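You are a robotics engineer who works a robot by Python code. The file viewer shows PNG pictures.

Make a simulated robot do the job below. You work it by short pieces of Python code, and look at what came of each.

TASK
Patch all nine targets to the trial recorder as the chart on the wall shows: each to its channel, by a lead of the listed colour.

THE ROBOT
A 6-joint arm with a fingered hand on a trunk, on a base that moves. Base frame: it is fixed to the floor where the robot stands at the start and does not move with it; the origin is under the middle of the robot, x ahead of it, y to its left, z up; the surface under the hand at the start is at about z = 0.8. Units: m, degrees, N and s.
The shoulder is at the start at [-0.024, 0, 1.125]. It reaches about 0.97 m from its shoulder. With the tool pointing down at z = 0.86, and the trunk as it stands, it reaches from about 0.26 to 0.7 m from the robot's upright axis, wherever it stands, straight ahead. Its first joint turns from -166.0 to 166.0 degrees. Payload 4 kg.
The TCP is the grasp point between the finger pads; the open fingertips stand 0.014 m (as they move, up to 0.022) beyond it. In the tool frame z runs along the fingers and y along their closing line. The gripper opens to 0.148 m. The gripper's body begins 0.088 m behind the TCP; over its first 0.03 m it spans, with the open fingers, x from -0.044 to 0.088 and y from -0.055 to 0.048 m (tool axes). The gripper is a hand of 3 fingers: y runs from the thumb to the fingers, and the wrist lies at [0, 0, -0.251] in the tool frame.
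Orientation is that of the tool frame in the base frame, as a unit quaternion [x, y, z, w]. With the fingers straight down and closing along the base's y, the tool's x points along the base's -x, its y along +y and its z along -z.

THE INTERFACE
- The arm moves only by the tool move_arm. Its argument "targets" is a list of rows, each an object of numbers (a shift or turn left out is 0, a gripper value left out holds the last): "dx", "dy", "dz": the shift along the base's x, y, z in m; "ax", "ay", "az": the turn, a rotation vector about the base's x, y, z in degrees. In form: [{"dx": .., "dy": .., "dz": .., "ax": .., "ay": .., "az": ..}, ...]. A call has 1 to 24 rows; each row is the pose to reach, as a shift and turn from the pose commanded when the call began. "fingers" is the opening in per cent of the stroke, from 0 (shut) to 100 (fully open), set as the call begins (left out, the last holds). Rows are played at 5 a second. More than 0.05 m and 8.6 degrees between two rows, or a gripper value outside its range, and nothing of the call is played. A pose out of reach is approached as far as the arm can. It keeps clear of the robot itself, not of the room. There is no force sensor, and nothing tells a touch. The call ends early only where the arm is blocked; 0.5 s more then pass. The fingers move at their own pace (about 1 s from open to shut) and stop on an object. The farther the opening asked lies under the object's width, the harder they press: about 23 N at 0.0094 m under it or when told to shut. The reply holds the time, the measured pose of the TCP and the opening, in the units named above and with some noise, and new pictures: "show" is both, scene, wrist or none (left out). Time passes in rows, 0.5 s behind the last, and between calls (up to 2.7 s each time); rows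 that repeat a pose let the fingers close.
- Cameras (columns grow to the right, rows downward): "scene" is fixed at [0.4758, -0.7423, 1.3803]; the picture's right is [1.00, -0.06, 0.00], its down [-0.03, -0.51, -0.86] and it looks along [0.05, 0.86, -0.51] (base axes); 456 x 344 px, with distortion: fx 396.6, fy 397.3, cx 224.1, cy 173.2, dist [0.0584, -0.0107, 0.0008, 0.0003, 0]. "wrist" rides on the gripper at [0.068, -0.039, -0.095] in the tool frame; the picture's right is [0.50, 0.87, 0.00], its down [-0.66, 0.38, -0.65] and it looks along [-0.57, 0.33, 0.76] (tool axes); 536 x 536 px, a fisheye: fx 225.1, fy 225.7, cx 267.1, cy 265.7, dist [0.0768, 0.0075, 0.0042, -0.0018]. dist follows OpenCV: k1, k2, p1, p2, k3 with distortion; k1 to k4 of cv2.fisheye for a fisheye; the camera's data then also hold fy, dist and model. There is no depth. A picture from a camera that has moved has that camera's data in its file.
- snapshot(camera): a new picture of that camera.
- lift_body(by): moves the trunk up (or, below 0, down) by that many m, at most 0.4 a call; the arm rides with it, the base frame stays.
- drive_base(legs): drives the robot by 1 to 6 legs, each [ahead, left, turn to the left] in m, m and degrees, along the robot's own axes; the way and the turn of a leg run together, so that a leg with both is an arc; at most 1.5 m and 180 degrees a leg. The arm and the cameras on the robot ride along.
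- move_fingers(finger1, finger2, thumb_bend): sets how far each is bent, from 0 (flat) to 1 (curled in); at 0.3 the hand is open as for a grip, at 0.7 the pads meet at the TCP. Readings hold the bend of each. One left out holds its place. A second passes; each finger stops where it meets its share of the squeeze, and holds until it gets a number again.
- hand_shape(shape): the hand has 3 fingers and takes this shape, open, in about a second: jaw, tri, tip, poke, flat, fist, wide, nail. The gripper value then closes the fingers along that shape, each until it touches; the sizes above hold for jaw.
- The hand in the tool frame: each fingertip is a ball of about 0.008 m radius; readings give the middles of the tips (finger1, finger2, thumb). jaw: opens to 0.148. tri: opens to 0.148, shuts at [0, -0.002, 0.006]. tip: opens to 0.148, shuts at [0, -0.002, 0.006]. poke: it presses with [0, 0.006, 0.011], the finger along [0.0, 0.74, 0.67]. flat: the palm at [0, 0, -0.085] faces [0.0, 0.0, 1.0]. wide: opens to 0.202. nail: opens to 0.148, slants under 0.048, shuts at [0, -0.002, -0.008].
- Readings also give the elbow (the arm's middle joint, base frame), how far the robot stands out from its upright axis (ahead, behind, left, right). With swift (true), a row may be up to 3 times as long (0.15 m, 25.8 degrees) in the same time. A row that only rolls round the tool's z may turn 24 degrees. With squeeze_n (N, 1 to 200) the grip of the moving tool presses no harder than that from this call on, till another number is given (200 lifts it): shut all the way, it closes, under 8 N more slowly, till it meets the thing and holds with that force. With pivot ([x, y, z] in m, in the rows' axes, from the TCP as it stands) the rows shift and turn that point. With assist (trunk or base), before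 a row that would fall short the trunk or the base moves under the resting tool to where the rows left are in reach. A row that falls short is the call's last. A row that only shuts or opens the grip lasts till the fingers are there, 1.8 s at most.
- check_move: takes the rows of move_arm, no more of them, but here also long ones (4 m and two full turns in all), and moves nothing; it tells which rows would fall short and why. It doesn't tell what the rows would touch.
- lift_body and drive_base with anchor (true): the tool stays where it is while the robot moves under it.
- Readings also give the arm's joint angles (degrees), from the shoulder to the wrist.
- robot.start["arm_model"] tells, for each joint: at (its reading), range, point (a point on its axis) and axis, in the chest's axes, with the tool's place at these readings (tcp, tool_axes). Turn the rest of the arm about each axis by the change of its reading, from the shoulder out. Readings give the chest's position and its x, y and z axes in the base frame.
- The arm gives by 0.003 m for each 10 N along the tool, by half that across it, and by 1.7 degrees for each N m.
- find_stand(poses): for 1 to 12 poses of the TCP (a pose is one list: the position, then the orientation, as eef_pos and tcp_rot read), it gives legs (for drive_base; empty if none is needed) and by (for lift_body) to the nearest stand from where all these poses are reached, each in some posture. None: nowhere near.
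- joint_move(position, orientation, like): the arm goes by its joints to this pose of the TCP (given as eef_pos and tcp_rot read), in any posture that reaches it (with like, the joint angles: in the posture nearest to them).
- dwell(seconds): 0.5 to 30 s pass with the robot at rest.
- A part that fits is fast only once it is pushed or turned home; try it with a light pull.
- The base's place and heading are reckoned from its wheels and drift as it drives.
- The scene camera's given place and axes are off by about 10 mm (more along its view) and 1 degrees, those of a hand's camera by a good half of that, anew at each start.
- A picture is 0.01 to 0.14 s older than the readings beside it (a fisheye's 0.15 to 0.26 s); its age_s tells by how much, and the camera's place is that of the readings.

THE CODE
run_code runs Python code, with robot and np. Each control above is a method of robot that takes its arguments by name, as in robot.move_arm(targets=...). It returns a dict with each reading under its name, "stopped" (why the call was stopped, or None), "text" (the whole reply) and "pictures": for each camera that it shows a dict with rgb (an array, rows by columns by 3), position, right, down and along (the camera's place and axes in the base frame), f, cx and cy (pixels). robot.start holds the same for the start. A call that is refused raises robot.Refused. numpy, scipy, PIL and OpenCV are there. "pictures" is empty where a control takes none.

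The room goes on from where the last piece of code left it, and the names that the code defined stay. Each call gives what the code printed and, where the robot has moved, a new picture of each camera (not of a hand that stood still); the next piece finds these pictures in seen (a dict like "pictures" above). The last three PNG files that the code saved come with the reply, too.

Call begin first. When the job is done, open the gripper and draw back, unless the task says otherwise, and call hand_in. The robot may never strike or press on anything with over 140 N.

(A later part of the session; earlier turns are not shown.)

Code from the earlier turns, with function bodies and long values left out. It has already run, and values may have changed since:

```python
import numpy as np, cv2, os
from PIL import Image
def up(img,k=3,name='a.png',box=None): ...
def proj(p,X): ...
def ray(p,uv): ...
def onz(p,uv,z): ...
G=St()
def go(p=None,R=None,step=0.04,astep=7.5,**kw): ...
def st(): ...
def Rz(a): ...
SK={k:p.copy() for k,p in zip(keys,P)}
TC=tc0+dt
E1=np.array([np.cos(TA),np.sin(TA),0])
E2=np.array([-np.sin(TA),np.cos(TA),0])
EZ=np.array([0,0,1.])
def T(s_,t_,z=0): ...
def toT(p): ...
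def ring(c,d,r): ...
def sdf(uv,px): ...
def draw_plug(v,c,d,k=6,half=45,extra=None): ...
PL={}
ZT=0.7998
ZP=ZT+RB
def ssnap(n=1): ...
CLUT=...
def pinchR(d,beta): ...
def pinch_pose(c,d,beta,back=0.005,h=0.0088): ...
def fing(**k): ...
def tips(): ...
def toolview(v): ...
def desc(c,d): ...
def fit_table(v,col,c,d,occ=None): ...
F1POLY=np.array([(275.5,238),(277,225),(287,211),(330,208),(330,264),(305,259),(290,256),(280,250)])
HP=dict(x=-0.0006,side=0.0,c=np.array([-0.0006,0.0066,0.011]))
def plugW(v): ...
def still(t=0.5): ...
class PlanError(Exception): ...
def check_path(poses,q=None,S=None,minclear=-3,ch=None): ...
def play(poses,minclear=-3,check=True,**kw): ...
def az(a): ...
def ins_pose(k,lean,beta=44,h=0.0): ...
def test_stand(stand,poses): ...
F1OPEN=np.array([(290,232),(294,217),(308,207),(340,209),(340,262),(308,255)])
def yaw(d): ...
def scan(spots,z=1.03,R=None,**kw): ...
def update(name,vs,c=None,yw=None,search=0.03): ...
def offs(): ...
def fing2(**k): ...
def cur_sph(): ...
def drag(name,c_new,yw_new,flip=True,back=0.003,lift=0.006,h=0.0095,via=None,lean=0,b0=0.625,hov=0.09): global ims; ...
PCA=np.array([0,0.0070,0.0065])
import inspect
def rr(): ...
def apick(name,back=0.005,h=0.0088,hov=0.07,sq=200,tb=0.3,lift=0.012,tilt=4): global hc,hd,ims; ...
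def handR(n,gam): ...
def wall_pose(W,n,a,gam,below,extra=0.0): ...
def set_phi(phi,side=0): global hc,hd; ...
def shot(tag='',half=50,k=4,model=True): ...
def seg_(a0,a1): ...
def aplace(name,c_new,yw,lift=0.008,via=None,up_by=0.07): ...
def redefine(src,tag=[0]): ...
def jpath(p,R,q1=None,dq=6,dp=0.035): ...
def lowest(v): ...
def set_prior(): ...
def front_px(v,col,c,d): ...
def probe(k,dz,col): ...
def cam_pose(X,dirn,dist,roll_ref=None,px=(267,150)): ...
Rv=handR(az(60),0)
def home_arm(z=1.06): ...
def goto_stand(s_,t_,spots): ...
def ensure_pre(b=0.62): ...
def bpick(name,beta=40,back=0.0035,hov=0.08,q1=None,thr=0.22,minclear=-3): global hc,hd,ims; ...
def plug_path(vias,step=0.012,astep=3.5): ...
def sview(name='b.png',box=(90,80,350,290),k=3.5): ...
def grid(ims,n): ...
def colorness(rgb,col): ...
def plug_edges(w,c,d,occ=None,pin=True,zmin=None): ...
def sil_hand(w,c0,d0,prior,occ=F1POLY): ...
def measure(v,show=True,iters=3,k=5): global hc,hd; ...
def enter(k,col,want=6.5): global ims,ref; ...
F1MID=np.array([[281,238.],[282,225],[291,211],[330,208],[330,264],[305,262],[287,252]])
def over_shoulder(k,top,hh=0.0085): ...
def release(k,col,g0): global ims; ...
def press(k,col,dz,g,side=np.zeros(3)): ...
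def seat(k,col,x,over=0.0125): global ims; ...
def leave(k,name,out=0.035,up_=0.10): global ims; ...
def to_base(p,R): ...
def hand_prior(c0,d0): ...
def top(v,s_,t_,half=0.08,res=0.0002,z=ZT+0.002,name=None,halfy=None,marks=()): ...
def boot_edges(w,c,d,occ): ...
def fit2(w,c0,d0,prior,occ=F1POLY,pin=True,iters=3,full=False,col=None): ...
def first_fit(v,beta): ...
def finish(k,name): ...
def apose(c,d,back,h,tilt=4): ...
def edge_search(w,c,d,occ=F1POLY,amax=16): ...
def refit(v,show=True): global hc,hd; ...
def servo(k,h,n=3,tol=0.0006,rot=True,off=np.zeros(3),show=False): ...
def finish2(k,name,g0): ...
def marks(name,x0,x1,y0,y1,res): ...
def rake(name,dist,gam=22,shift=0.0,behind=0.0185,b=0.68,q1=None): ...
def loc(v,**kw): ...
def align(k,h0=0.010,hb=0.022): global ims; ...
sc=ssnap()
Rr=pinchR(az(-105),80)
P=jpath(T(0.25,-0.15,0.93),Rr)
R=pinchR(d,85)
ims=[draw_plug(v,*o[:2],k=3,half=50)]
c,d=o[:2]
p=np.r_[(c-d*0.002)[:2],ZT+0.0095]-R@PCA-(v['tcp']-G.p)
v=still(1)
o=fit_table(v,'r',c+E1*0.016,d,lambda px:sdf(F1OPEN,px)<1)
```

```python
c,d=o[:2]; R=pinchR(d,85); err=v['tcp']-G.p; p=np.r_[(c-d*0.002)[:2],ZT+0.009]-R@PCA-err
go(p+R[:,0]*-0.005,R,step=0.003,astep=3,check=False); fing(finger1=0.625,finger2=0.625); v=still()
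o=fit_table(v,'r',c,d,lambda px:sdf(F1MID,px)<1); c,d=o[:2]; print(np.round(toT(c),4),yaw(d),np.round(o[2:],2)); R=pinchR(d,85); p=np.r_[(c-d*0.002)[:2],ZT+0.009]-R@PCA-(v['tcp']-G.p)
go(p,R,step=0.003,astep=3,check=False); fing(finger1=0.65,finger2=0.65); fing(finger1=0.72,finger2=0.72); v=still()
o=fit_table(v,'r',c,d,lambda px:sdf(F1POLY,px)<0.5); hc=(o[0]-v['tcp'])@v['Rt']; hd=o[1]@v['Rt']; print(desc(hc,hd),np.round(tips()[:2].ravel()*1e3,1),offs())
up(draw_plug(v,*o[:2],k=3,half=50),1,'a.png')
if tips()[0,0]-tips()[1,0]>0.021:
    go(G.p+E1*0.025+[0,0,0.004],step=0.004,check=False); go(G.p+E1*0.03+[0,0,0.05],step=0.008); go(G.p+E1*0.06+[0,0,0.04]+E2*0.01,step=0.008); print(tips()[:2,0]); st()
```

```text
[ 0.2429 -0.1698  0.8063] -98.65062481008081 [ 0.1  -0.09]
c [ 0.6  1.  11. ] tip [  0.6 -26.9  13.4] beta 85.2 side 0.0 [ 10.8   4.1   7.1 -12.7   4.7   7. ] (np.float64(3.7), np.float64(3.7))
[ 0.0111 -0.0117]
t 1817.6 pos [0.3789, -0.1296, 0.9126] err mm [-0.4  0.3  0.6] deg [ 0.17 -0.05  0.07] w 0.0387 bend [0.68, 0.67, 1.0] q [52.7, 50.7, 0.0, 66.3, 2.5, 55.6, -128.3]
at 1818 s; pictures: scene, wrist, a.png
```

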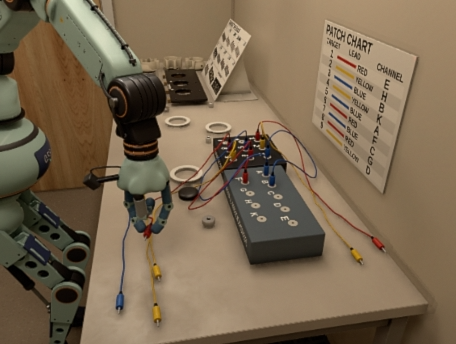

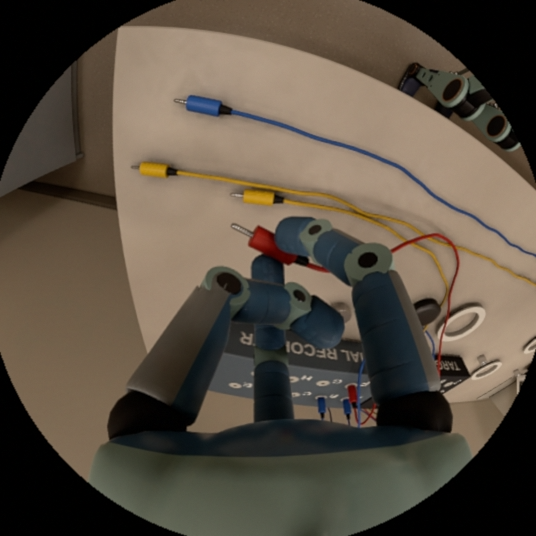

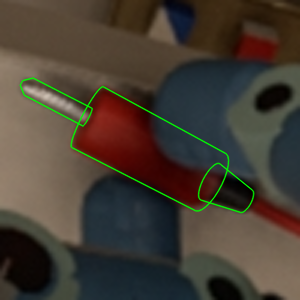

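```python
aplace('r1R',T(0.44,-0.145),-80,lift=0.008,up_by=0.12)
poses={n:pinch_pose(*PL[n],44,0.0035) for n in ('r1R','b1L','y1L')}
for k,a in (('G',-95),('4',100),('7',100)): poses[k]=ins_pose(k,az(a),48,-0.014); poses[k+'hi']=ins_pose(k,az(a),48,0.15)
test_stand((0.05,0.15),poses)
v=goto_stand(0.05,0.15,[(0.52,-0.05),(0.55,-0.08)])
vs=scan([(0.45,-0.12),(0.44,0.10)],z=1.03,R=Rv)
for n in ('r1R','y2R'): update(n,vs,search=0.03)
top(vs[-1],0.46,0.08,0.3,0.0007,name='a.png',halfy=0.2,marks=[(np.r_[c_,ZT],r_) for c_,r_,h_ in CLUT[:3]]);
```

```text
r1R [ 14.  45. 117. -97.  42. -14.]  y2R (30, 8)
   b1L [-13.  43. 140. 113.  48. -14.]  y1L (-3, 6)
   y1L [ -5.  42. 135.  98.  46.  -7.]  y1L (3, 9)
   G [  32.   63.   59.   45.   84. -136.]  rec (9, 9)
   Ghi [  33.   49.   59.   45.   94. -127.]  PF (136, 9)
   4 [-30.  67.  50. -49.  82. 129.]  tar (9, 9)
   4hi [-31.  53.  51. -48.  91. 119.]  P1 (131, 9)
   7 [-32.  60.  67. -49.  77. 137.]  tar (9, 9)
   7hi [-33.  45.  68. -47.  87. 127.]  P8 (137, 19)
drove None [ 0.0492  0.1492 -0.0008] 0.3297764222646568 [-0.017, 0.1378, 1.1315]
loc KkHhG [ 0.3 -0.4  0.3] [-0.06 -0.22 -0.  ] 0.04
loc KkHhGgf [-0.4 -1.7 -0.2] [0.02 0.01 0.08] 0.03
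W [-4.9  5.9 -0. ] 0.18
r1R [ 0.4546 -0.0901] st [ 0.4404 -0.1442] -57.6 0.11
y2R [ 0.3822 -0.132 ] st [ 0.3635 -0.177 ] -76.8 0.17
at 1844 s; pictures: scene, wrist, a.png
```

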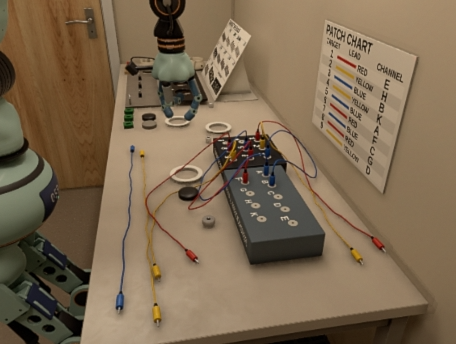

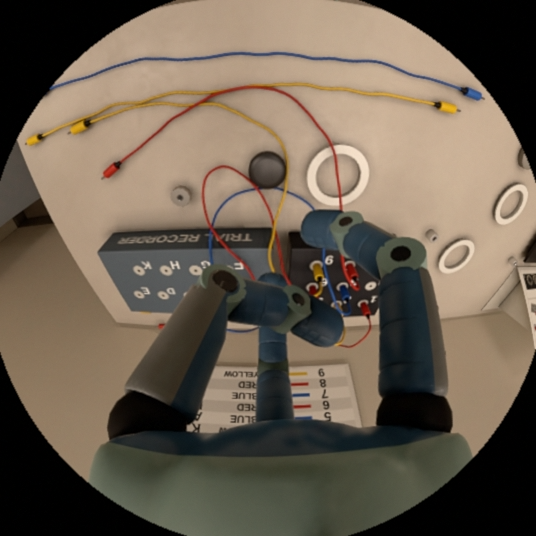

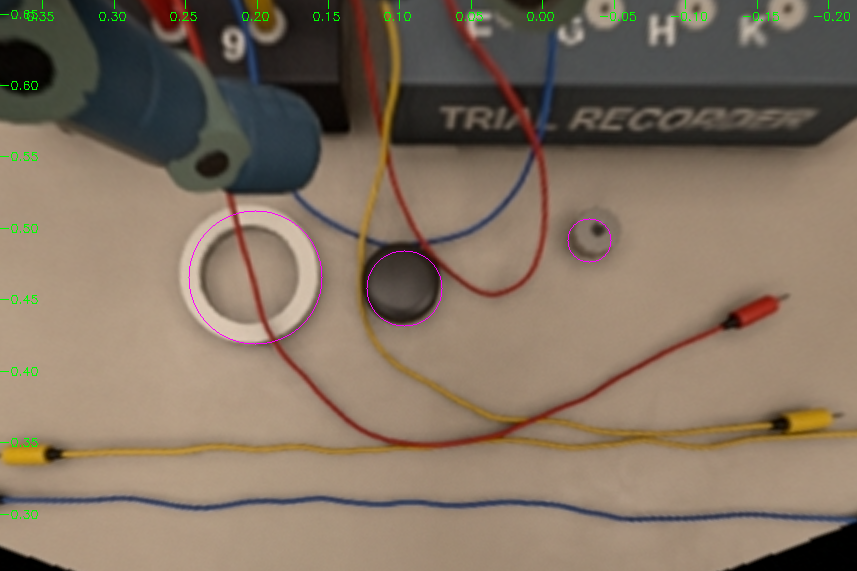

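```python
go(T(0.45,-0.10,1.03)); v=bpick('r1R',44); Image.open('a.png').save('b.png')
zt=SK['G'][2]
P=plug_path([(T(0.44,-0.13,ZT+0.06),20,-70),(T(0.44,-0.09,ZT+0.14),60,-82),(T(0.48,-0.07,ZT+0.17),90,-92),(T(0.56,-0.06,ZT+0.15),90,-95),(T(0.595,-0.05,zt+0.04),90,-95),(SK['G']+[0,0,0.025],90,-95)]); print(check_path(P)); play(P)
v=align('G')
```

```text
approach 2 [-0.4  0.6 -0.4] [0.14 0.34]
 down 3.1:0.01 1.7:0.01 0.6:0.02 -0.3:1.57
 before closing x 0.1 [ 16.    8.7   6.1 -16.3   9.1   5.8]
 closed c [-0.   6.3 11.2] tip [  0.9 -13.1  31.4] beta 43.9 side 1.9 [ 11.9   7.4   7.8 -13.3   7.    7.8] offs (np.float64(1.7), np.float64(3.1)) 0.14
 hand c [-0.4  3.7 11.7] tip [ -1.2 -16.8  30.8] beta 47.0 side -1.6 offs [3.3 3.7] score 29 {'n': (60, 31, 22, 0), 'mad': 0.25, 'dil': array([0.4 , 0.15, 0.95]), 'rim': None}
 tips [ 10.8   3.7   6.3 -13.1   4.6   7.1]
(array([  32.465 ,   58.3166,   59.0214,   43.5642,   86.5528, -132.3294]), (35, 'table', 17, 0))
 hand c [-0.6  4.1 13.4] tip [ -2.3 -15.9  32.9] beta 45.9 side -3.3 offs [4.8 4.7] score 31 {'n': (42, 29, 18, 10), 'mad': 0.15, 'dil': array([ 0.42, -0.03,  0.64]), 'rim': -0.41}
 servo [-0.3 -0.9 -1.6] tilt 2.0 14 0.3 tip [ -2.2 -16.   32.8] (41, 29, 18, 10) 0.19
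 servo [-0.4 -0.1 -0.4] tilt 0.0 14 0.4 tip [ -2.2 -16.1  32.7] (44, 29, 22, 10) 0.22
 bias 4 [-0.6 -1.4  1. ] [0. 0. 0.]
 servo [ -0.4  -0.2 -12.4] tilt 0.0 14 0.4 tip [ -2.3 -16.   32.8] (45, 29, 22, 11) 0.25
 servo [-0.3 -0.5  0. ] tilt 0.2 13 0.4 tip [ -2.4 -16.   33.1] (46, 29, 11, 10) 0.14
 servo [-0.3 -0.6 -7. ] tilt 0.7 13 0.4 tip [ -2.5 -15.9  33.1] (42, 29, 11, 10) 0.14
 servo [ 0.2 -0.2 -0.4] tilt 0.0 9 0.4 tip [ -2.  -16.1  32.8] (46, 29, 14, 10) 0.23
at 1883 s; pictures: scene, wrist, b.png, a.png
```

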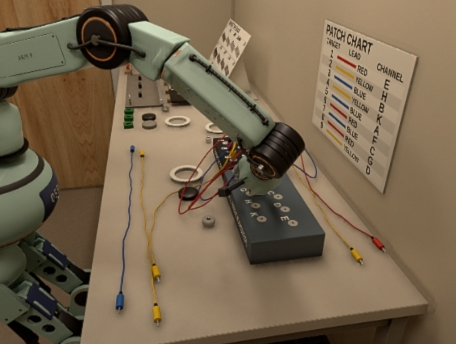

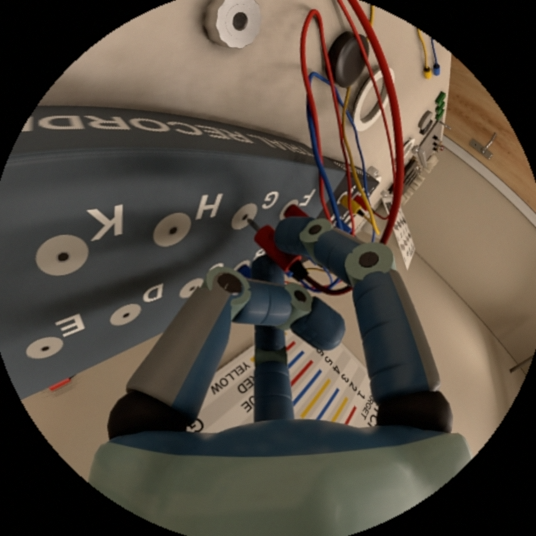

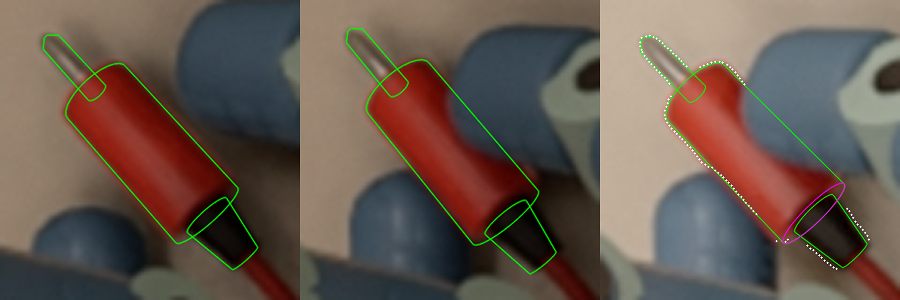

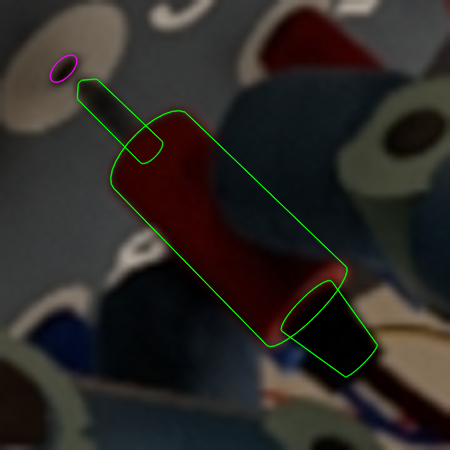

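```python
HP['x']=0.5*HP['x']+0.00045
redefine(inspect.getsource(bpick).replace("HP['x']+=0.0007;","HP['x']=0.5*(HP['x']+0.0007)+0.00045;"))
v=servo('G',0.003,n=3,rot=False); print(desc(hc,hd),offs())
print(finish('G','r1R'))
```

```text
servo [ 0.5  0.5 -0.9] tilt 0.8 9 0.4 tip [ -1.7 -16.2  32. ] (46, 29, 14, 10) 0.24
 servo [0.4 0.2 0.1] tilt 1.5 9 0.4 tip [ -1.8 -16.   32.1] (48, 28, 14, 10) 0.2
c [-0.   3.7 12.3] tip [ -1.8 -16.   32.1] beta 44.8 side -3.6 (np.float64(3.6), np.float64(4.2))
  tip [-0.3 -0.2  1.8] lag 0.0 across -0.0 depth -1.8 9 0.4
  tip [-0.4 -0.2  0.2] lag -0.0 across 0.0 depth -0.2 9 0.5
  tip [-0.6 -0.3 -0.8] lag 0.7 across 0.1 depth 0.1 9 0.5
  tip [-0.6 -0.6 -1.5] lag 1.6 across 0.3 depth -0.1 9 0.5
BLOCKED
entry not sure
False
at 1890 s; pictures: scene, wrist, a.png
```

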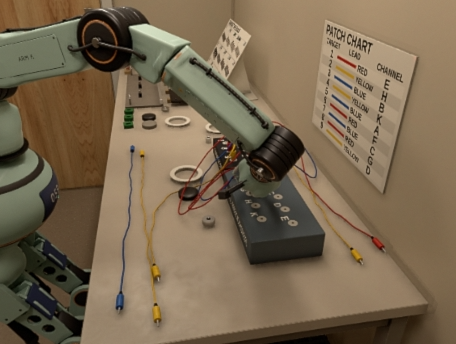

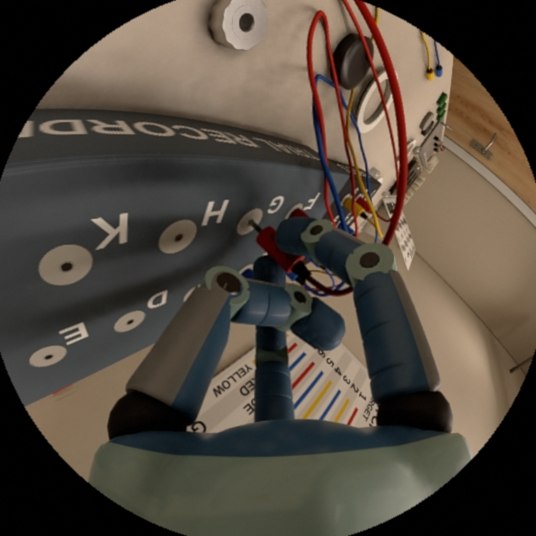

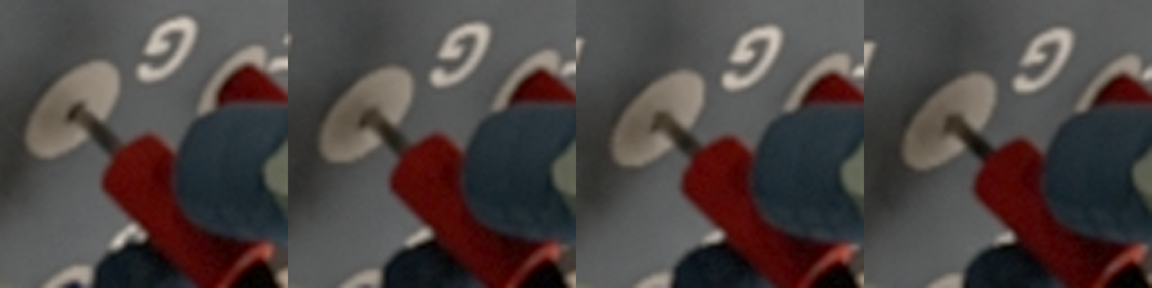

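```python
v=loc(still()); acc=np.mean([v['rgb'].astype(np.float32)]+[still()['rgb'].astype(np.float32) for i in range(3)],0); w=dict(v); w['rgb']=acc.astype(np.uint8)
u=proj(v,SK['G'])[0]; u0=np.round(u).astype(int)-14; k=22
im=cv2.resize((255*(np.clip(acc[u0[1]:u0[1]+28,u0[0]:u0[0]+28]/160,0,1))**0.8).astype(np.uint8),None,fx=k,fy=k,interpolation=cv2.INTER_CUBIC); im2=im.copy()
def dr(X,colr): cv2.polylines(im2,[np.round((proj(v,X)-u0+0.5)*k-0.5).astype(np.int32)],True,colr,1)
dr(ring(SK['G'],EZ,0.0022),(255,0,255)); dr(ring(SK['G'],EZ,0.01086),(255,0,255))
tipc=SK['G']+[0,0,0.002]; rr_=ray(v,u[None])[0]; dr(ring(tipc,rr_,0.002),(0,255,0))
Image.fromarray(np.hstack([im,im2])).save('a.png'); print(np.round(rr_,2),np.round(tips()[:2].ravel()*1e3,1))
```

```text
[ 0.41  0.77 -0.49] [ 10.6   4.1   6.9 -11.8   5.    7. ]
at 1892 s; pictures: scene, wrist, a.png
```

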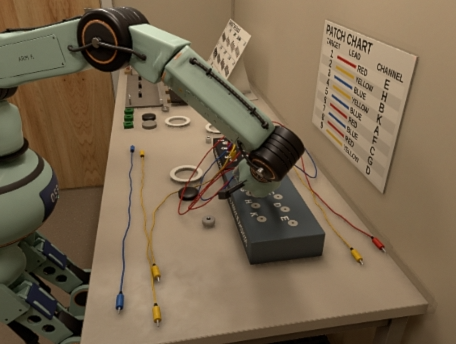

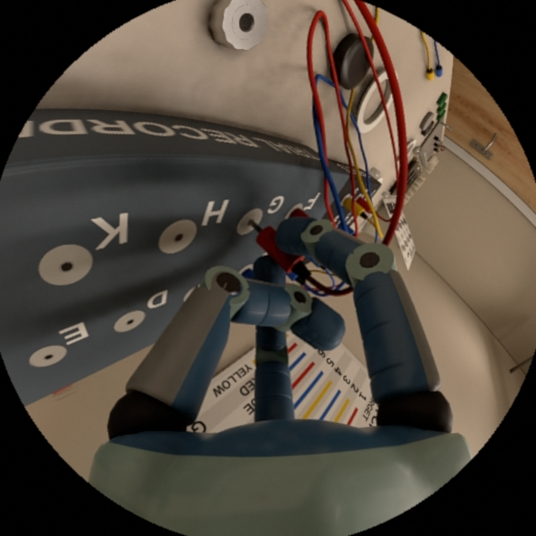

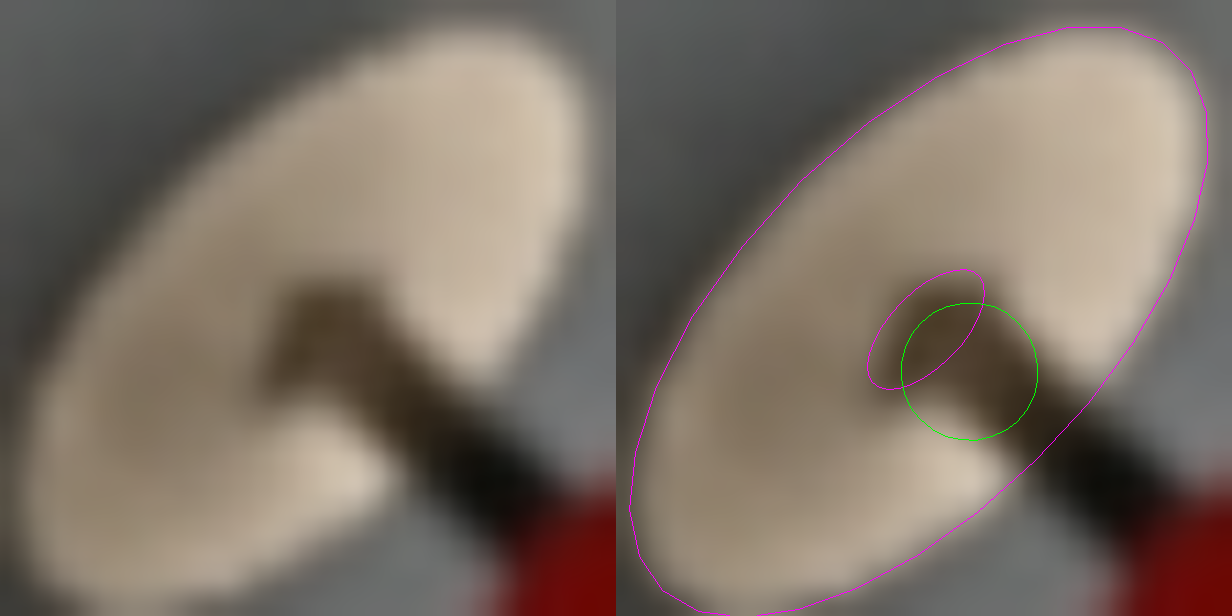

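```python
far=np.r_[rr_[:2],0]/np.linalg.norm(rr_[:2]); G.free=True
go(G.p+[0,0,0.005],step=0.002,check=False); v=loc(still()); ims=[]; refit(v,show=False)
v=servo('G',0.0025,n=3,rot=False,off=far*0.0009,tol=0.0005)
print(finish('G','r1R'))
```

```text
hand c [ 0.   4.5 12.6] tip [ -1.7 -15.1  32.5] beta 44.4 side -3.6 offs [3.9 4. ] score 32 {'n': (48, 27, 13, 11), 'mad': 0.18, 'dil': array([ 0.45, -0.01,  0.66]), 'rim': -0.4}
 servo [ 0.5  0.9 -0.3] tilt 1.7 9 0.4 tip [ -1.7 -15.1  32.5] (47, 28, 13, 11) 0.16
 servo [ 0.4 -0.2 -0.2] tilt 1.7 9 0.4 tip [ -1.7 -15.1  32.5] (49, 28, 13, 11) 0.19
  tip [-0.   1.   0.6] lag -0.1 across -0.1 depth -0.6 9 0.5
  tip [ 0.1  1.  -1.3] lag 0.1 across -0.0 depth 1.2 9 0.5
  tip [ 0.2  1.1 -2.3] lag 0.3 across -0.2 depth 2.0 9 0.4
  tip [ 0.3  1.  -3.4] lag 0.5 across -0.2 depth 2.9 9 0.4
  tip [ 0.4  0.8 -4.7] lag 0.9 across -0.0 depth 3.8 9 0.5
  tip [ 0.6  0.6 -5.6] lag 1.2 across 0.1 depth 4.4 7 0.4
  tip [ 0.5  0.3 -7.6] lag 1.2 across 0.2 depth 6.4 9 0.5
  tip [ 0.5  1.  -8.4] lag 1.2 across 0.0 depth 7.2 9 0.4
 held gap 6.5 [-2.1 -2.3] 0.15
 free gap 6.7 [-1.5 -3.2] 0.09
  shoulder err [-0.2  4.9 21.5] 8
  shoulder err [ 0.1  0.4 -0.4] 12
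  closed, tips [-0.3 -0.6  9.3] [ 9.1  2.5  6.5 -7.6  2.7  7. ]
  gap 5.9 [1. 1.] 0.07 tips [-0.2  0.1  9.2] sep 17 12
  gap 5.2 [2. 1.] 0.06 tips [-0.5  0.8  8.9] sep 17 12
  gap 4.5 [-1.  3.] 0.07 tips [1.5 0.6 7.7] sep 17 11
  gap 4.4 [-2.  4.] 0.07 tips [2.3 1.5 4.5] sep 19 11
  gap 4.3 [-2.  4.] 0.08 tips [2.  1.9 4.2] sep 18 10
  gap 1.8 [-1.  1.] 0.05 tips [-1.1  1.4  4.1] sep 16 10
  gap 0.8 [-2.  2.] 0.07 tips [-0.7  1.2  4.1] sep 16 10
  gap 0.8 [-2.  1.] 0.07 tips [1.  1.8 3.9] sep 19 10
  gap 0.7 [-2.  1.] 0.06 tips [0.4 2.4 4.4] sep 18 10
 free gap 0.6 [-0.3 -1.2] 0.1
True
at 1927 s; pictures: scene, wrist, c.png
```

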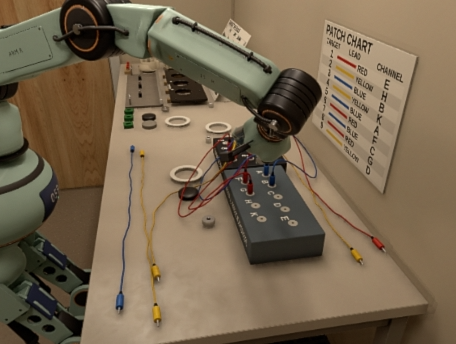

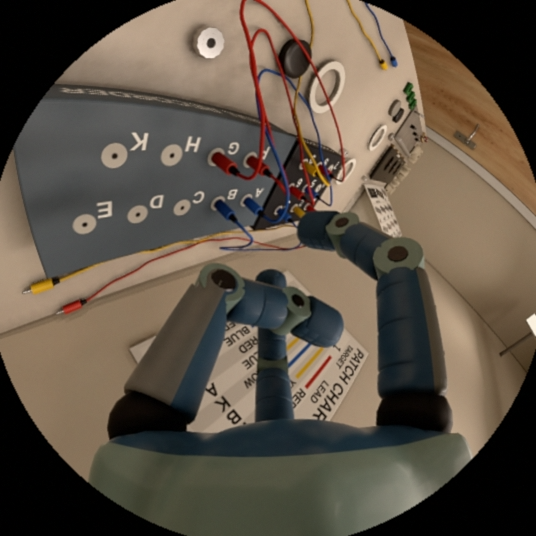

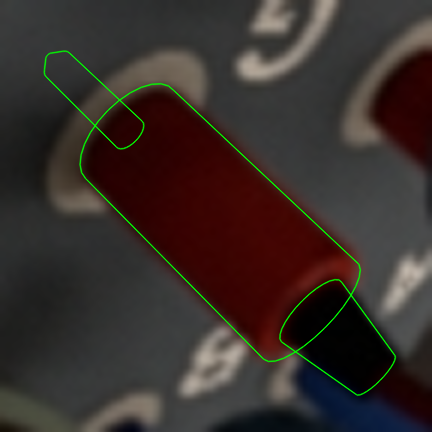

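```python
go(G.p+[0,0,0.03]); play(jpath(T(0.43,-0.15,1.0),Rv)); go(T(0.40,-0.12,0.93)); v=still()
for n in ('y2R','y1R','b1R'): update(n,[v],search=0.03)
top(v,0.36,-0.14,0.2,0.00045,name='a.png',halfy=0.1);
```

```text
y2R [ 0.3802 -0.1309] st [ 0.3617 -0.1757] -77.7 0.19
y1R not seen
b1R [ 0.323  -0.2043] st [ 0.296  -0.2416] -84.4 0.1
at 1932 s; pictures: scene, wrist, a.png
```

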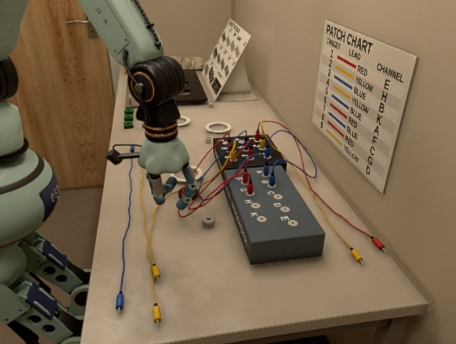

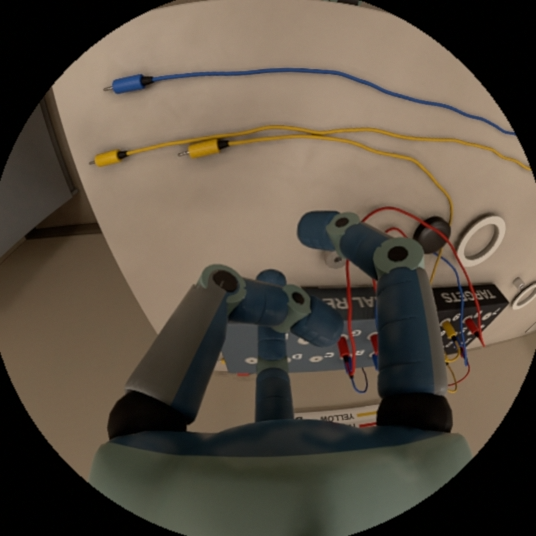

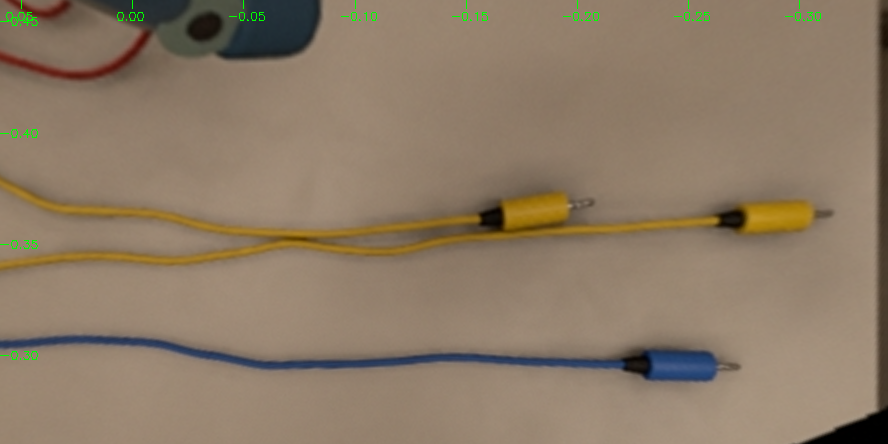

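```python
def vmove(name,c_new,yw,beta=85,h=0.0094,lift=0.012,via=None,thr=0.24,b0=0.615,dyaw=0):
    global hc,hd,ims
    c,d=PL[name]; G.cur=name; col=name[0]; ensure_pre(b0)
    def ps(c,d): R=pinchR(Rz(dyaw)@d,beta); return np.r_[(c-d*0.002)[:2],ZT+h]-R@PCA,R
    p,R=ps(c,d); play(jpath(p+[0,0,0.08],R)); go(p+[0,0,0.016],R,step=0.02); v=still(); oc=lambda px:sdf(F1MID,px)<1
    o=fit_table(v,col,c,d,oc); ims=[draw_plug(v,*o[:2],k=3,half=40)]; print(' fit',np.round((o[0]-c)*1e3,1),np.round(o[2:],2))
    if o[2]>thr: up(ims[0],2,'a.png'); raise PlanError('poor fit')
    c,d=o[:2]; p,R=ps(c,d); err=v['tcp']-G.p; go(p-err+[0,0,0.014],R); go(p-err+[0,0,0.002],R,step=0.004,minclear=-8); v=still(); o=fit_table(v,col,c,d,oc)
    if o[2]<thr and np.linalg.norm(o[0]-c)<0.005: c,d=o[:2]; p,R=ps(c,d)
    e=p-v['tcp']; e[2]=np.clip(e[2],-0.003,-0.001); go(G.p+e,R,check=False); hc=(c-p)@R; hd=d@R
    for b in (0.635,0.66,0.72): fing(finger1=b,finger2=b)
    go(G.p+[0,0,0.005],step=0.003,check=False); v=still(); ims.append(draw_plug(toolview(v),hc,hd,k=3,half=40)); up(grid(ims,2),1,'a.png'); print(' lifted',np.round(tips()[:2].ravel()*1e3,1))
    if tips()[0,0]-tips()[1,0]<0.021: raise PlanError('empty pinch')
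    go(G.p+[0,0,lift-0.005],step=0.004,check=False); aplace(name,c_new,yw,lift=lift,via=via,up_by=0.09); v=still(2); update(name,[v],search=0.04)
vmove('y2R',T(0.45,-0.185),-78)
```

```text
fit [  3.3 -11.1   0. ] [ 0.1  10.84]
 lifted [ 11.1   5.1   7.2 -13.2   4.9   6.3]
y2R [ 0.4667 -0.1263] st [ 0.4481 -0.1815] -67.8 0.13
at 1956 s; pictures: scene, wrist, a.png
```

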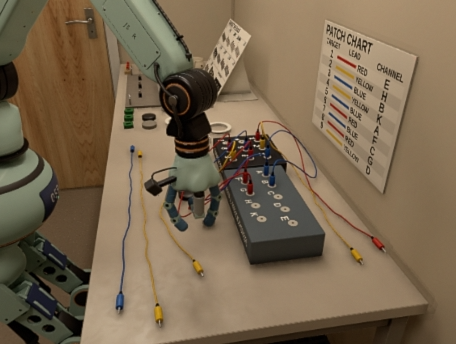

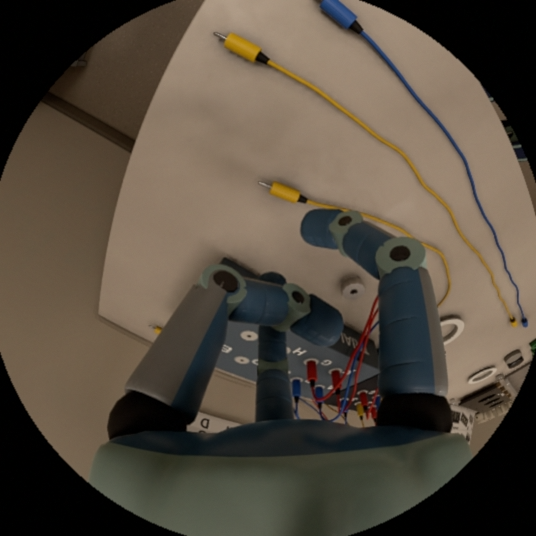

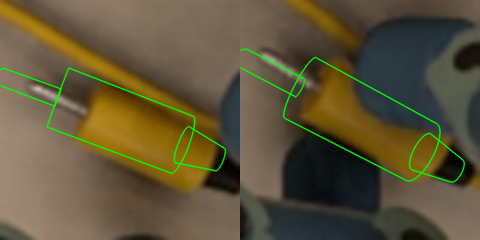

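```python
redefine(inspect.getsource(fit_table).replace("lambda x:sil_res(v,*un(x),px,al,x[3]),x,x_scale=[1e-3,1e-3,0.05,1],","lambda x:sil_res(v,*un(x),px,al,x[3]),x,bounds=([-9,-9,-99,-1.0],[9,9,99,1.0]),x_scale=[1e-3,1e-3,0.05,1],"))
go(G.p+[0,0,0.12]); play(jpath(T(0.42,0.30,1.04),Rv)); v=loc(still(),verbose=True)
go(T(0.40,0.33,0.98)); v=still()
for n in ('y1L','b1L'): update(n,[v],search=0.03)
play(jpath(T(0.40,0.36,0.97),pinchR(az(90),70)))
v=bpick('y1L',44); st()
```

```text
y1L [0.2907 0.3913] st [0.3357 0.3534] 97.4 0.12
b1L [0.2618 0.4316] st [0.3118 0.397 ] 95.8 0.08
 approach 2 [ 0.8 -0.8  0.7] [0.17 0.42]
 down 1.9:0.02 1.3:0.02 0.4:0.24 -0.5:0.28 -1.4:5.29
 before closing x 0.4 [ 17.5  11.    3.9 -15.7   7.8   6.5]
 closed c [ 1.   3.3 12.3] tip [ -1.3 -16.2  32.3] beta 44.1 side -4.6 [ 13.6   3.9   9.3 -11.1   2.    6.9] offs (np.float64(3.1), np.float64(2.8)) 0.15
 hand c [ 1.4  3.9 13.5] tip [ -0.5 -16.9  32.2] beta 48.0 side -3.8 offs [5.  3.3] score 32 {'n': (39, 30, 6, 0), 'mad': 0.36, 'dil': array([ 0.29, -0.91,  0.01]), 'rim': None}
 tips [ 13.4   4.1   8.6 -10.4   1.8   6.5]
t 1988.2 pos [0.2959, 0.3841, 0.8345] err mm [-0.9 -0.3 -0.2] deg [-0.16  0.07  0.24] w 0.0395 bend [0.65, 0.69, 1.0] q [-5.0, 39.2, 0.0, 137.7, 99.8, 45.8, -6.1]
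at 1988 s; pictures: scene, wrist, a.png
```

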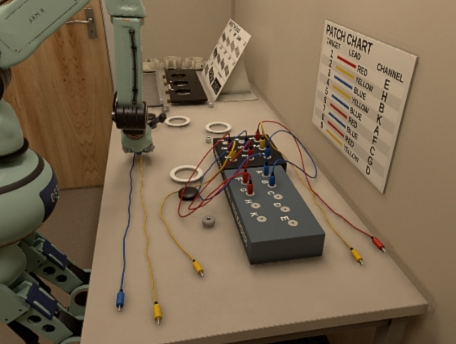

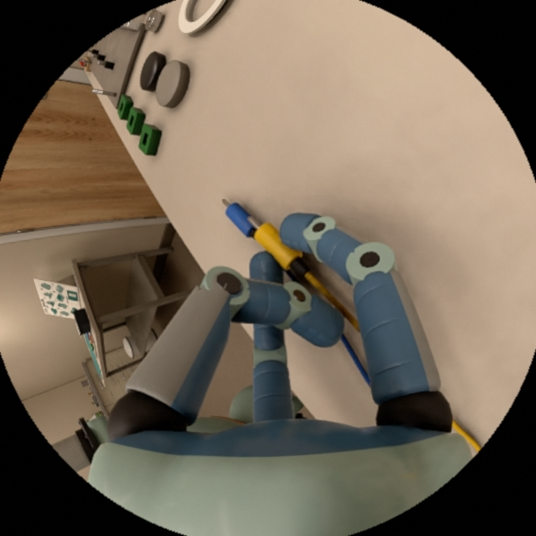

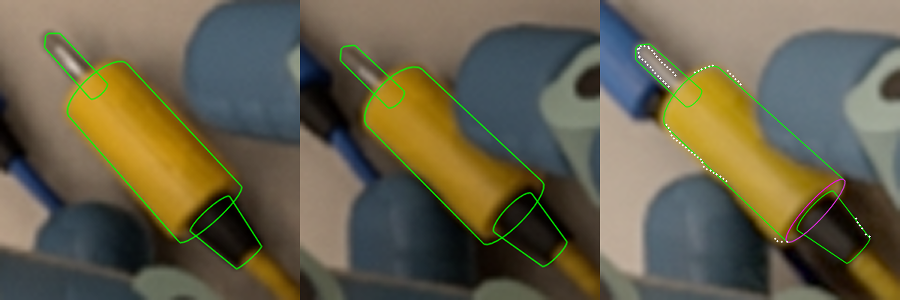

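```python
c0=PL['y1L'][0]; go(G.p+E1*0.02+E2*0.01-[0,0,0.008],step=0.005); go(G.p+E1*0.02+E2*0.095,step=0.006)
go(G.p+[0,0,-0.007],step=0.003,check=False); v=still(); cw=v['Rt']@hc+v['tcp']; print(toT(cw))
fing2(finger1=0.64,finger2=0.64); go(G.p+[0,0,0.004],check=False); fing2(finger1=0.62,finger2=0.62); go(G.p+[0,0,0.02]); v=still(2); PL['y1L']=(np.r_[cw[:2],ZP],PL['y1L'][1])
v=bpick('y1L',44,hov=0); sview('b.png',k=2)
```

```text
[0.3751 0.4645 0.8076]
 approach 2 [-0.1 -0.1 -0.7] [0.16 0.23]
 down 3.6:0.01 2.4:0.01 1.4:0.03 0.4:0.34 -0.6:1.21
 before closing x -0.1 [ 14.8   9.3   6.1 -15.6   9.3   6.3]
 closed c [ 0.8  5.2 11.5] tip [  3.8 -14.2  31.5] beta 44.1 side 6.1 [ 13.1   7.6   7.7 -12.8   6.9   6.7] offs (np.float64(1.5), np.float64(4.6)) 0.15
 hand c [ 1.   2.1 10.4] tip [  2.  -18.7  29.1] beta 48.1 side 2.0 offs [2.2 4.4] score 34 {'n': (52, 33, 23, 0), 'mad': 0.23, 'dil': array([0.56, 0.08, 0.61]), 'rim': None}
 tips [ 11.6   2.9   6.4 -12.    4.8   5.4]
at 2016 s; pictures: scene, wrist, a.png, b.png
```

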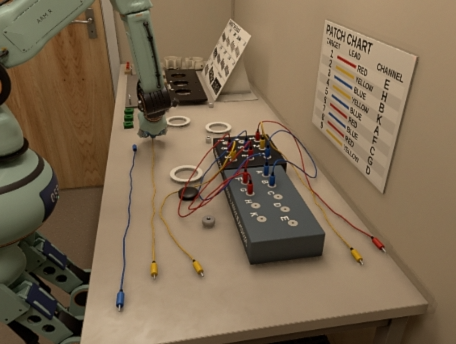

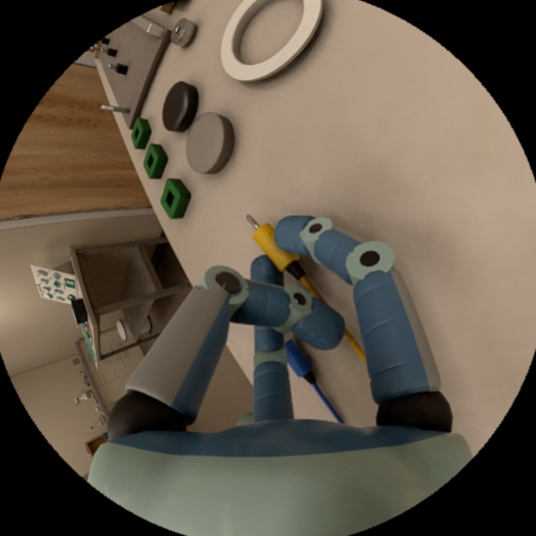

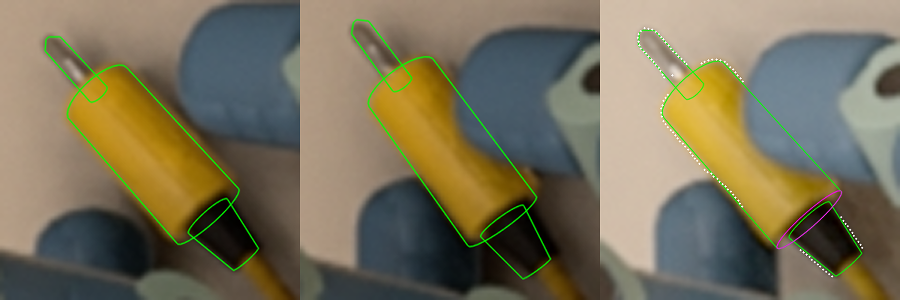

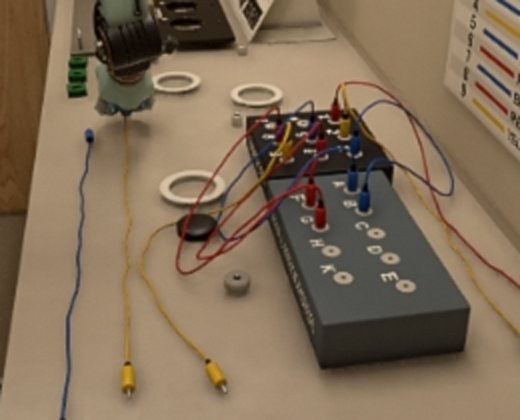

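```python
zt=SK['4'][2]
P=plug_path([(T(0.38,0.46,ZT+0.06),15,90),(T(0.41,0.45,ZT+0.14),40,92),(T(0.50,0.41,ZT+0.17),75,96),(T(0.60,0.36,ZT+0.15),90,100),(T(0.64,0.32,zt+0.04),90,101),(SK['4']+[0,0,0.025],90,102)]); print(check_path(P)); play(P)
v=align('4')
```

```text
(array([-29.7313,  62.016 ,  53.2836, -48.4823,  83.2774, 124.5462]), (31, 'P1', 9, 45))
 hand c [ 1.1  1.9 10.9] tip [  3.1 -20.9  27. ] beta 54.6 side 4.0 offs [2.9 4.6] score 28 {'n': (28, 5, 24, 0), 'mad': 0.22, 'dil': array([-0.12,  0.33,  0.68]), 'rim': None}
 servo [ 2.2 -1.2 -2.5] tilt 6.0 7 0.2 tip [  3.  -20.7  27.3] (29, 6, 25, 0) 0.25
 servo [-0.2  1.6 -0. ] tilt 3.2 7 0.1 tip [  1.9 -19.5  29. ] (21, 31, 25, 0) 0.31
 bias 4 [-0.2 -2.6 -0.7] [0. 0. 0.]
 servo [ -0.1   1.7 -12. ] tilt 3.3 7 0.1 tip [  1.9 -19.5  28.9] (18, 30, 25, 0) 0.27
 servo [1.3 1.1 0.3] tilt 0.1 5 0.3 tip [  1.8 -19.5  29. ] (37, 28, 25, 0) 0.27
 servo [ 1.2  0.8 -7.1] tilt 0.7 6 0.3 tip [  1.8 -19.4  28.7] (33, 30, 25, 0) 0.34
 servo [-0.8 -0.9 -0.7] tilt 1.6 4 0.1 tip [  2.4 -19.5  27.7] (23, 33, 23, 0) 0.27
 servo [0.1 0.9 0.7] tilt 0.8 4 0.1 tip [  1.7 -19.1  29.1] (19, 31, 22, 0) 0.25
 servo [0.  0.7 0.5] tilt 0.5 4 0.1 tip [  1.9 -19.1  28.8] (22, 30, 22, 0) 0.17
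 servo [-0.4 -1.8 -0.6] tilt 2.1 4 0.1 tip [  2.5 -19.4  27.5] (25, 31, 23, 0) 0.38
at 2040 s; pictures: scene, wrist, a.png
```

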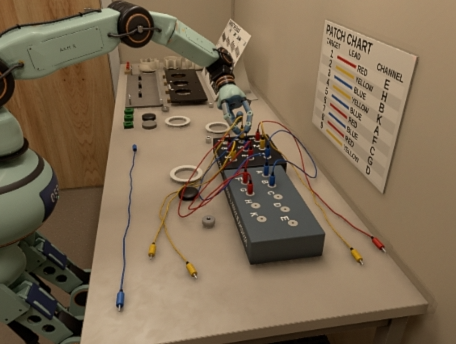

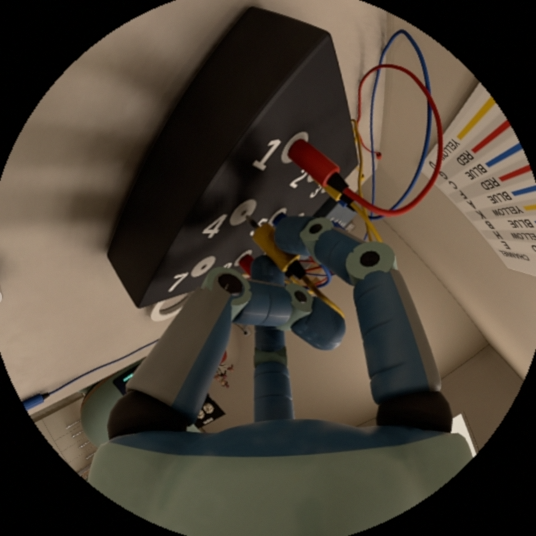

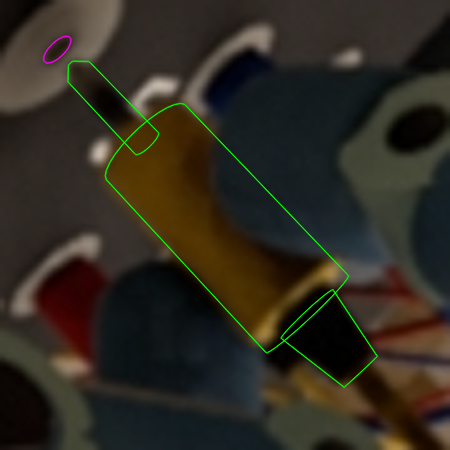

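```python
def final(k,nb=3,farb=0.0003,h=0.003,n=4):
    global hc,hd
    H=[]
    for i in range(n+1):
        v=loc(still())
        if i<nb: measure(v,show=False); H.append(np.r_[hc,hd]); hc=np.mean(H,0)[:3]; hd=np.mean(H,0)[3:]; hd/=np.linalg.norm(hd)
        r_=SK[k]-v['position']; far=np.r_[r_[:2],0]/np.linalg.norm(r_[:2]); tip,dw=plugW(v); e=SK[k]+far*farb+[0,0,h]-tip
        print(' final',np.round(e*1e3,1),len(v['loc']),round(v['locres'],1),np.round((hc+hd*0.028)*1e3,1))
        if i==n or (i>=nb-1 and np.linalg.norm(e[:2])<0.0005 and abs(e[2])<0.001): break
        go(G.p+e*(1 if np.linalg.norm(e)>0.002 else 0.7),step=0.008,check=False)
    return v
redefine(inspect.getsource(align).replace("v=servo(k,0.003,n=4,rot=False)","v=final(k,n=5)"))
v=final('4',n=5); print(finish('4','y1L'))
```

```text
final [-0.2 -1.2 -0.2] 4 0.1 [  2.  -19.2  28.3]
 final [-0.3 -0.8 -0.4] 4 0.1 [  2.4 -19.4  27.7]
 final [-0.3 -1.  -0.5] 4 0.1 [  2.5 -19.4  27.5]
 final [-0.3  0.2 -0.4] 4 0.2 [  2.5 -19.4  27.5]
  tip [ 0.2 -0.3  1.4] lag 0.2 across -0.0 depth -1.6 4 0.2
  tip [ 0.1 -0.4  0.4] lag 0.8 across 0.2 depth -1.1 4 0.2
  tip [-0.1 -0.  -0.5] lag 1.5 across 0.4 depth -1.1 3 0.2
BLOCKED
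entry not sure
False
at 2047 s; pictures: scene, wrist, a.png
```

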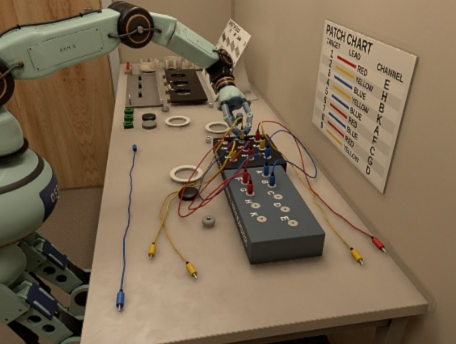

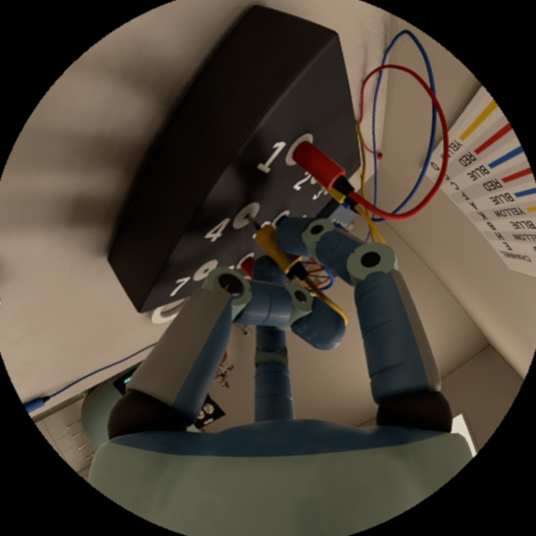

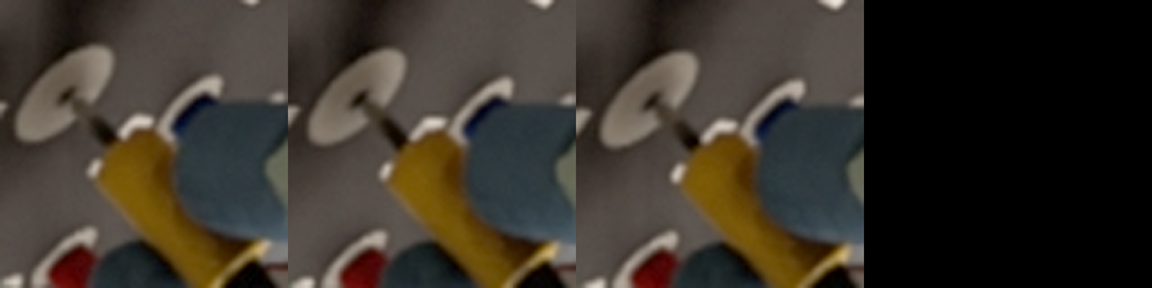

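```python
def retry(k,delta):
    """delta: how much farther along the line of sight the tip is than the model"""
    global hc,hd,ims
    G.free=True; t0=hc+hd*0.028; go(G.p+[0,0,0.005],step=0.002,check=False); v=loc(still()); ims=[]
    r0=np.linalg.norm(t0-TC)+delta; refit(v,show=False); t1=hc+hd*0.028; rv=(t1-TC)/np.linalg.norm(t1-TC); t2=TC+rv*r0
    hc=hc+(t2-t1)*0.6; hd=t2-hc; hd/=np.linalg.norm(hd); hc=t2-hd*0.028; print(' now',desc(hc,hd)); return final(k,nb=0,farb=0,n=4)
v=retry('4',0.0025); print(finish('4','y1L'))
```

```text
hand c [ 0.9  3.5 11. ] tip [  2.4 -18.6  28.2] beta 52.2 side 2.9 offs [3.  4.1] score 32 {'n': (34, 30, 24, 0), 'mad': 0.43, 'dil': array([ 0.1 , -0.1 ,  0.65]), 'rim': None}
 now c [ 0.5  3.5 12.1] tip [  1.6 -18.3  29.7] beta 51.1 side 2.3
 final [0.6 3.4 0.3] 5 0.2 [  1.6 -18.3  29.7]
 final [-0.7 -0.5 -0.7] 4 0.1 [  1.6 -18.3  29.7]
 final [-0.1 -0.3  0.1] 4 0.2 [  1.6 -18.3  29.7]
  tip [0.1 0.2 1.9] lag -0.0 across 0.0 depth -1.8 3 0.2
  tip [ 0.1  0.1 -0.2] lag 0.1 across -0.0 depth 0.1 3 0.2
  tip [ 0.1  0.1 -1.2] lag -0.1 across -0.0 depth 1.3 3 0.3
  tip [ 0.1  0.2 -2.5] lag -0.1 across -0.0 depth 2.6 3 0.1
  tip [-0.1  0.3 -4. ] lag 0.2 across 0.1 depth 3.9 3 0.2
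  tip [-0.2  0.5 -5.1] lag 0.6 across 0.2 depth 4.5 3 0.2
  tip [-0.4 -0.1 -7. ] lag 0.6 across 0.3 depth 6.4 3 0.1
  tip [-0.5  0.1 -8.1] lag 0.8 across 0.4 depth 7.3 2 0.0
 held gap 6.6 [ 2.7 -0.3] 0.22
 free gap 8.0 [-1.2 -6.7] 0.2
  shoulder err [ 1.7 -1.8 20.9] 2
  shoulder err [-0.2 -0.2 -0.8] 4
  closed, tips [ 0.6  2.7 10. ] [ 8.7  3.4  6.9 -7.9  2.7  6.6]
  gap 6.3 [-1. -2.] 0.06 tips [ 0.5  2.2 11. ] sep 17 5
  gap 5.5 [-1. -1.] 0.06 tips [ 0.3  1.3 10.3] sep 17 4
  gap 4.7 [-1. -3.] 0.06 tips [ 0.1  0.5 10. ] sep 18 4
  gap 0.8 [ 1. -2.] 0.06 tips [-1.5  0.1  6.9] sep 16 4
  gap 0.8 [ 1. -2.] 0.06 tips [-0.7  0.1  5.5] sep 17 4
  gap 0.8 [ 0. -1.] 0.05 tips [-0.6 -0.7  4.2] sep 17 3
  gap 0.6 [-0. -1.] 0.06 tips [-0.6 -1.8  2.8] sep 16 3
  gap 0.6 [ 0. -1.] 0.06 tips [-1.2 -0.9  2.8] sep 17 3
 free gap 1.4 [-1.2 -5. ] 0.17
True
at 2082 s; pictures: scene, wrist, c.png
```

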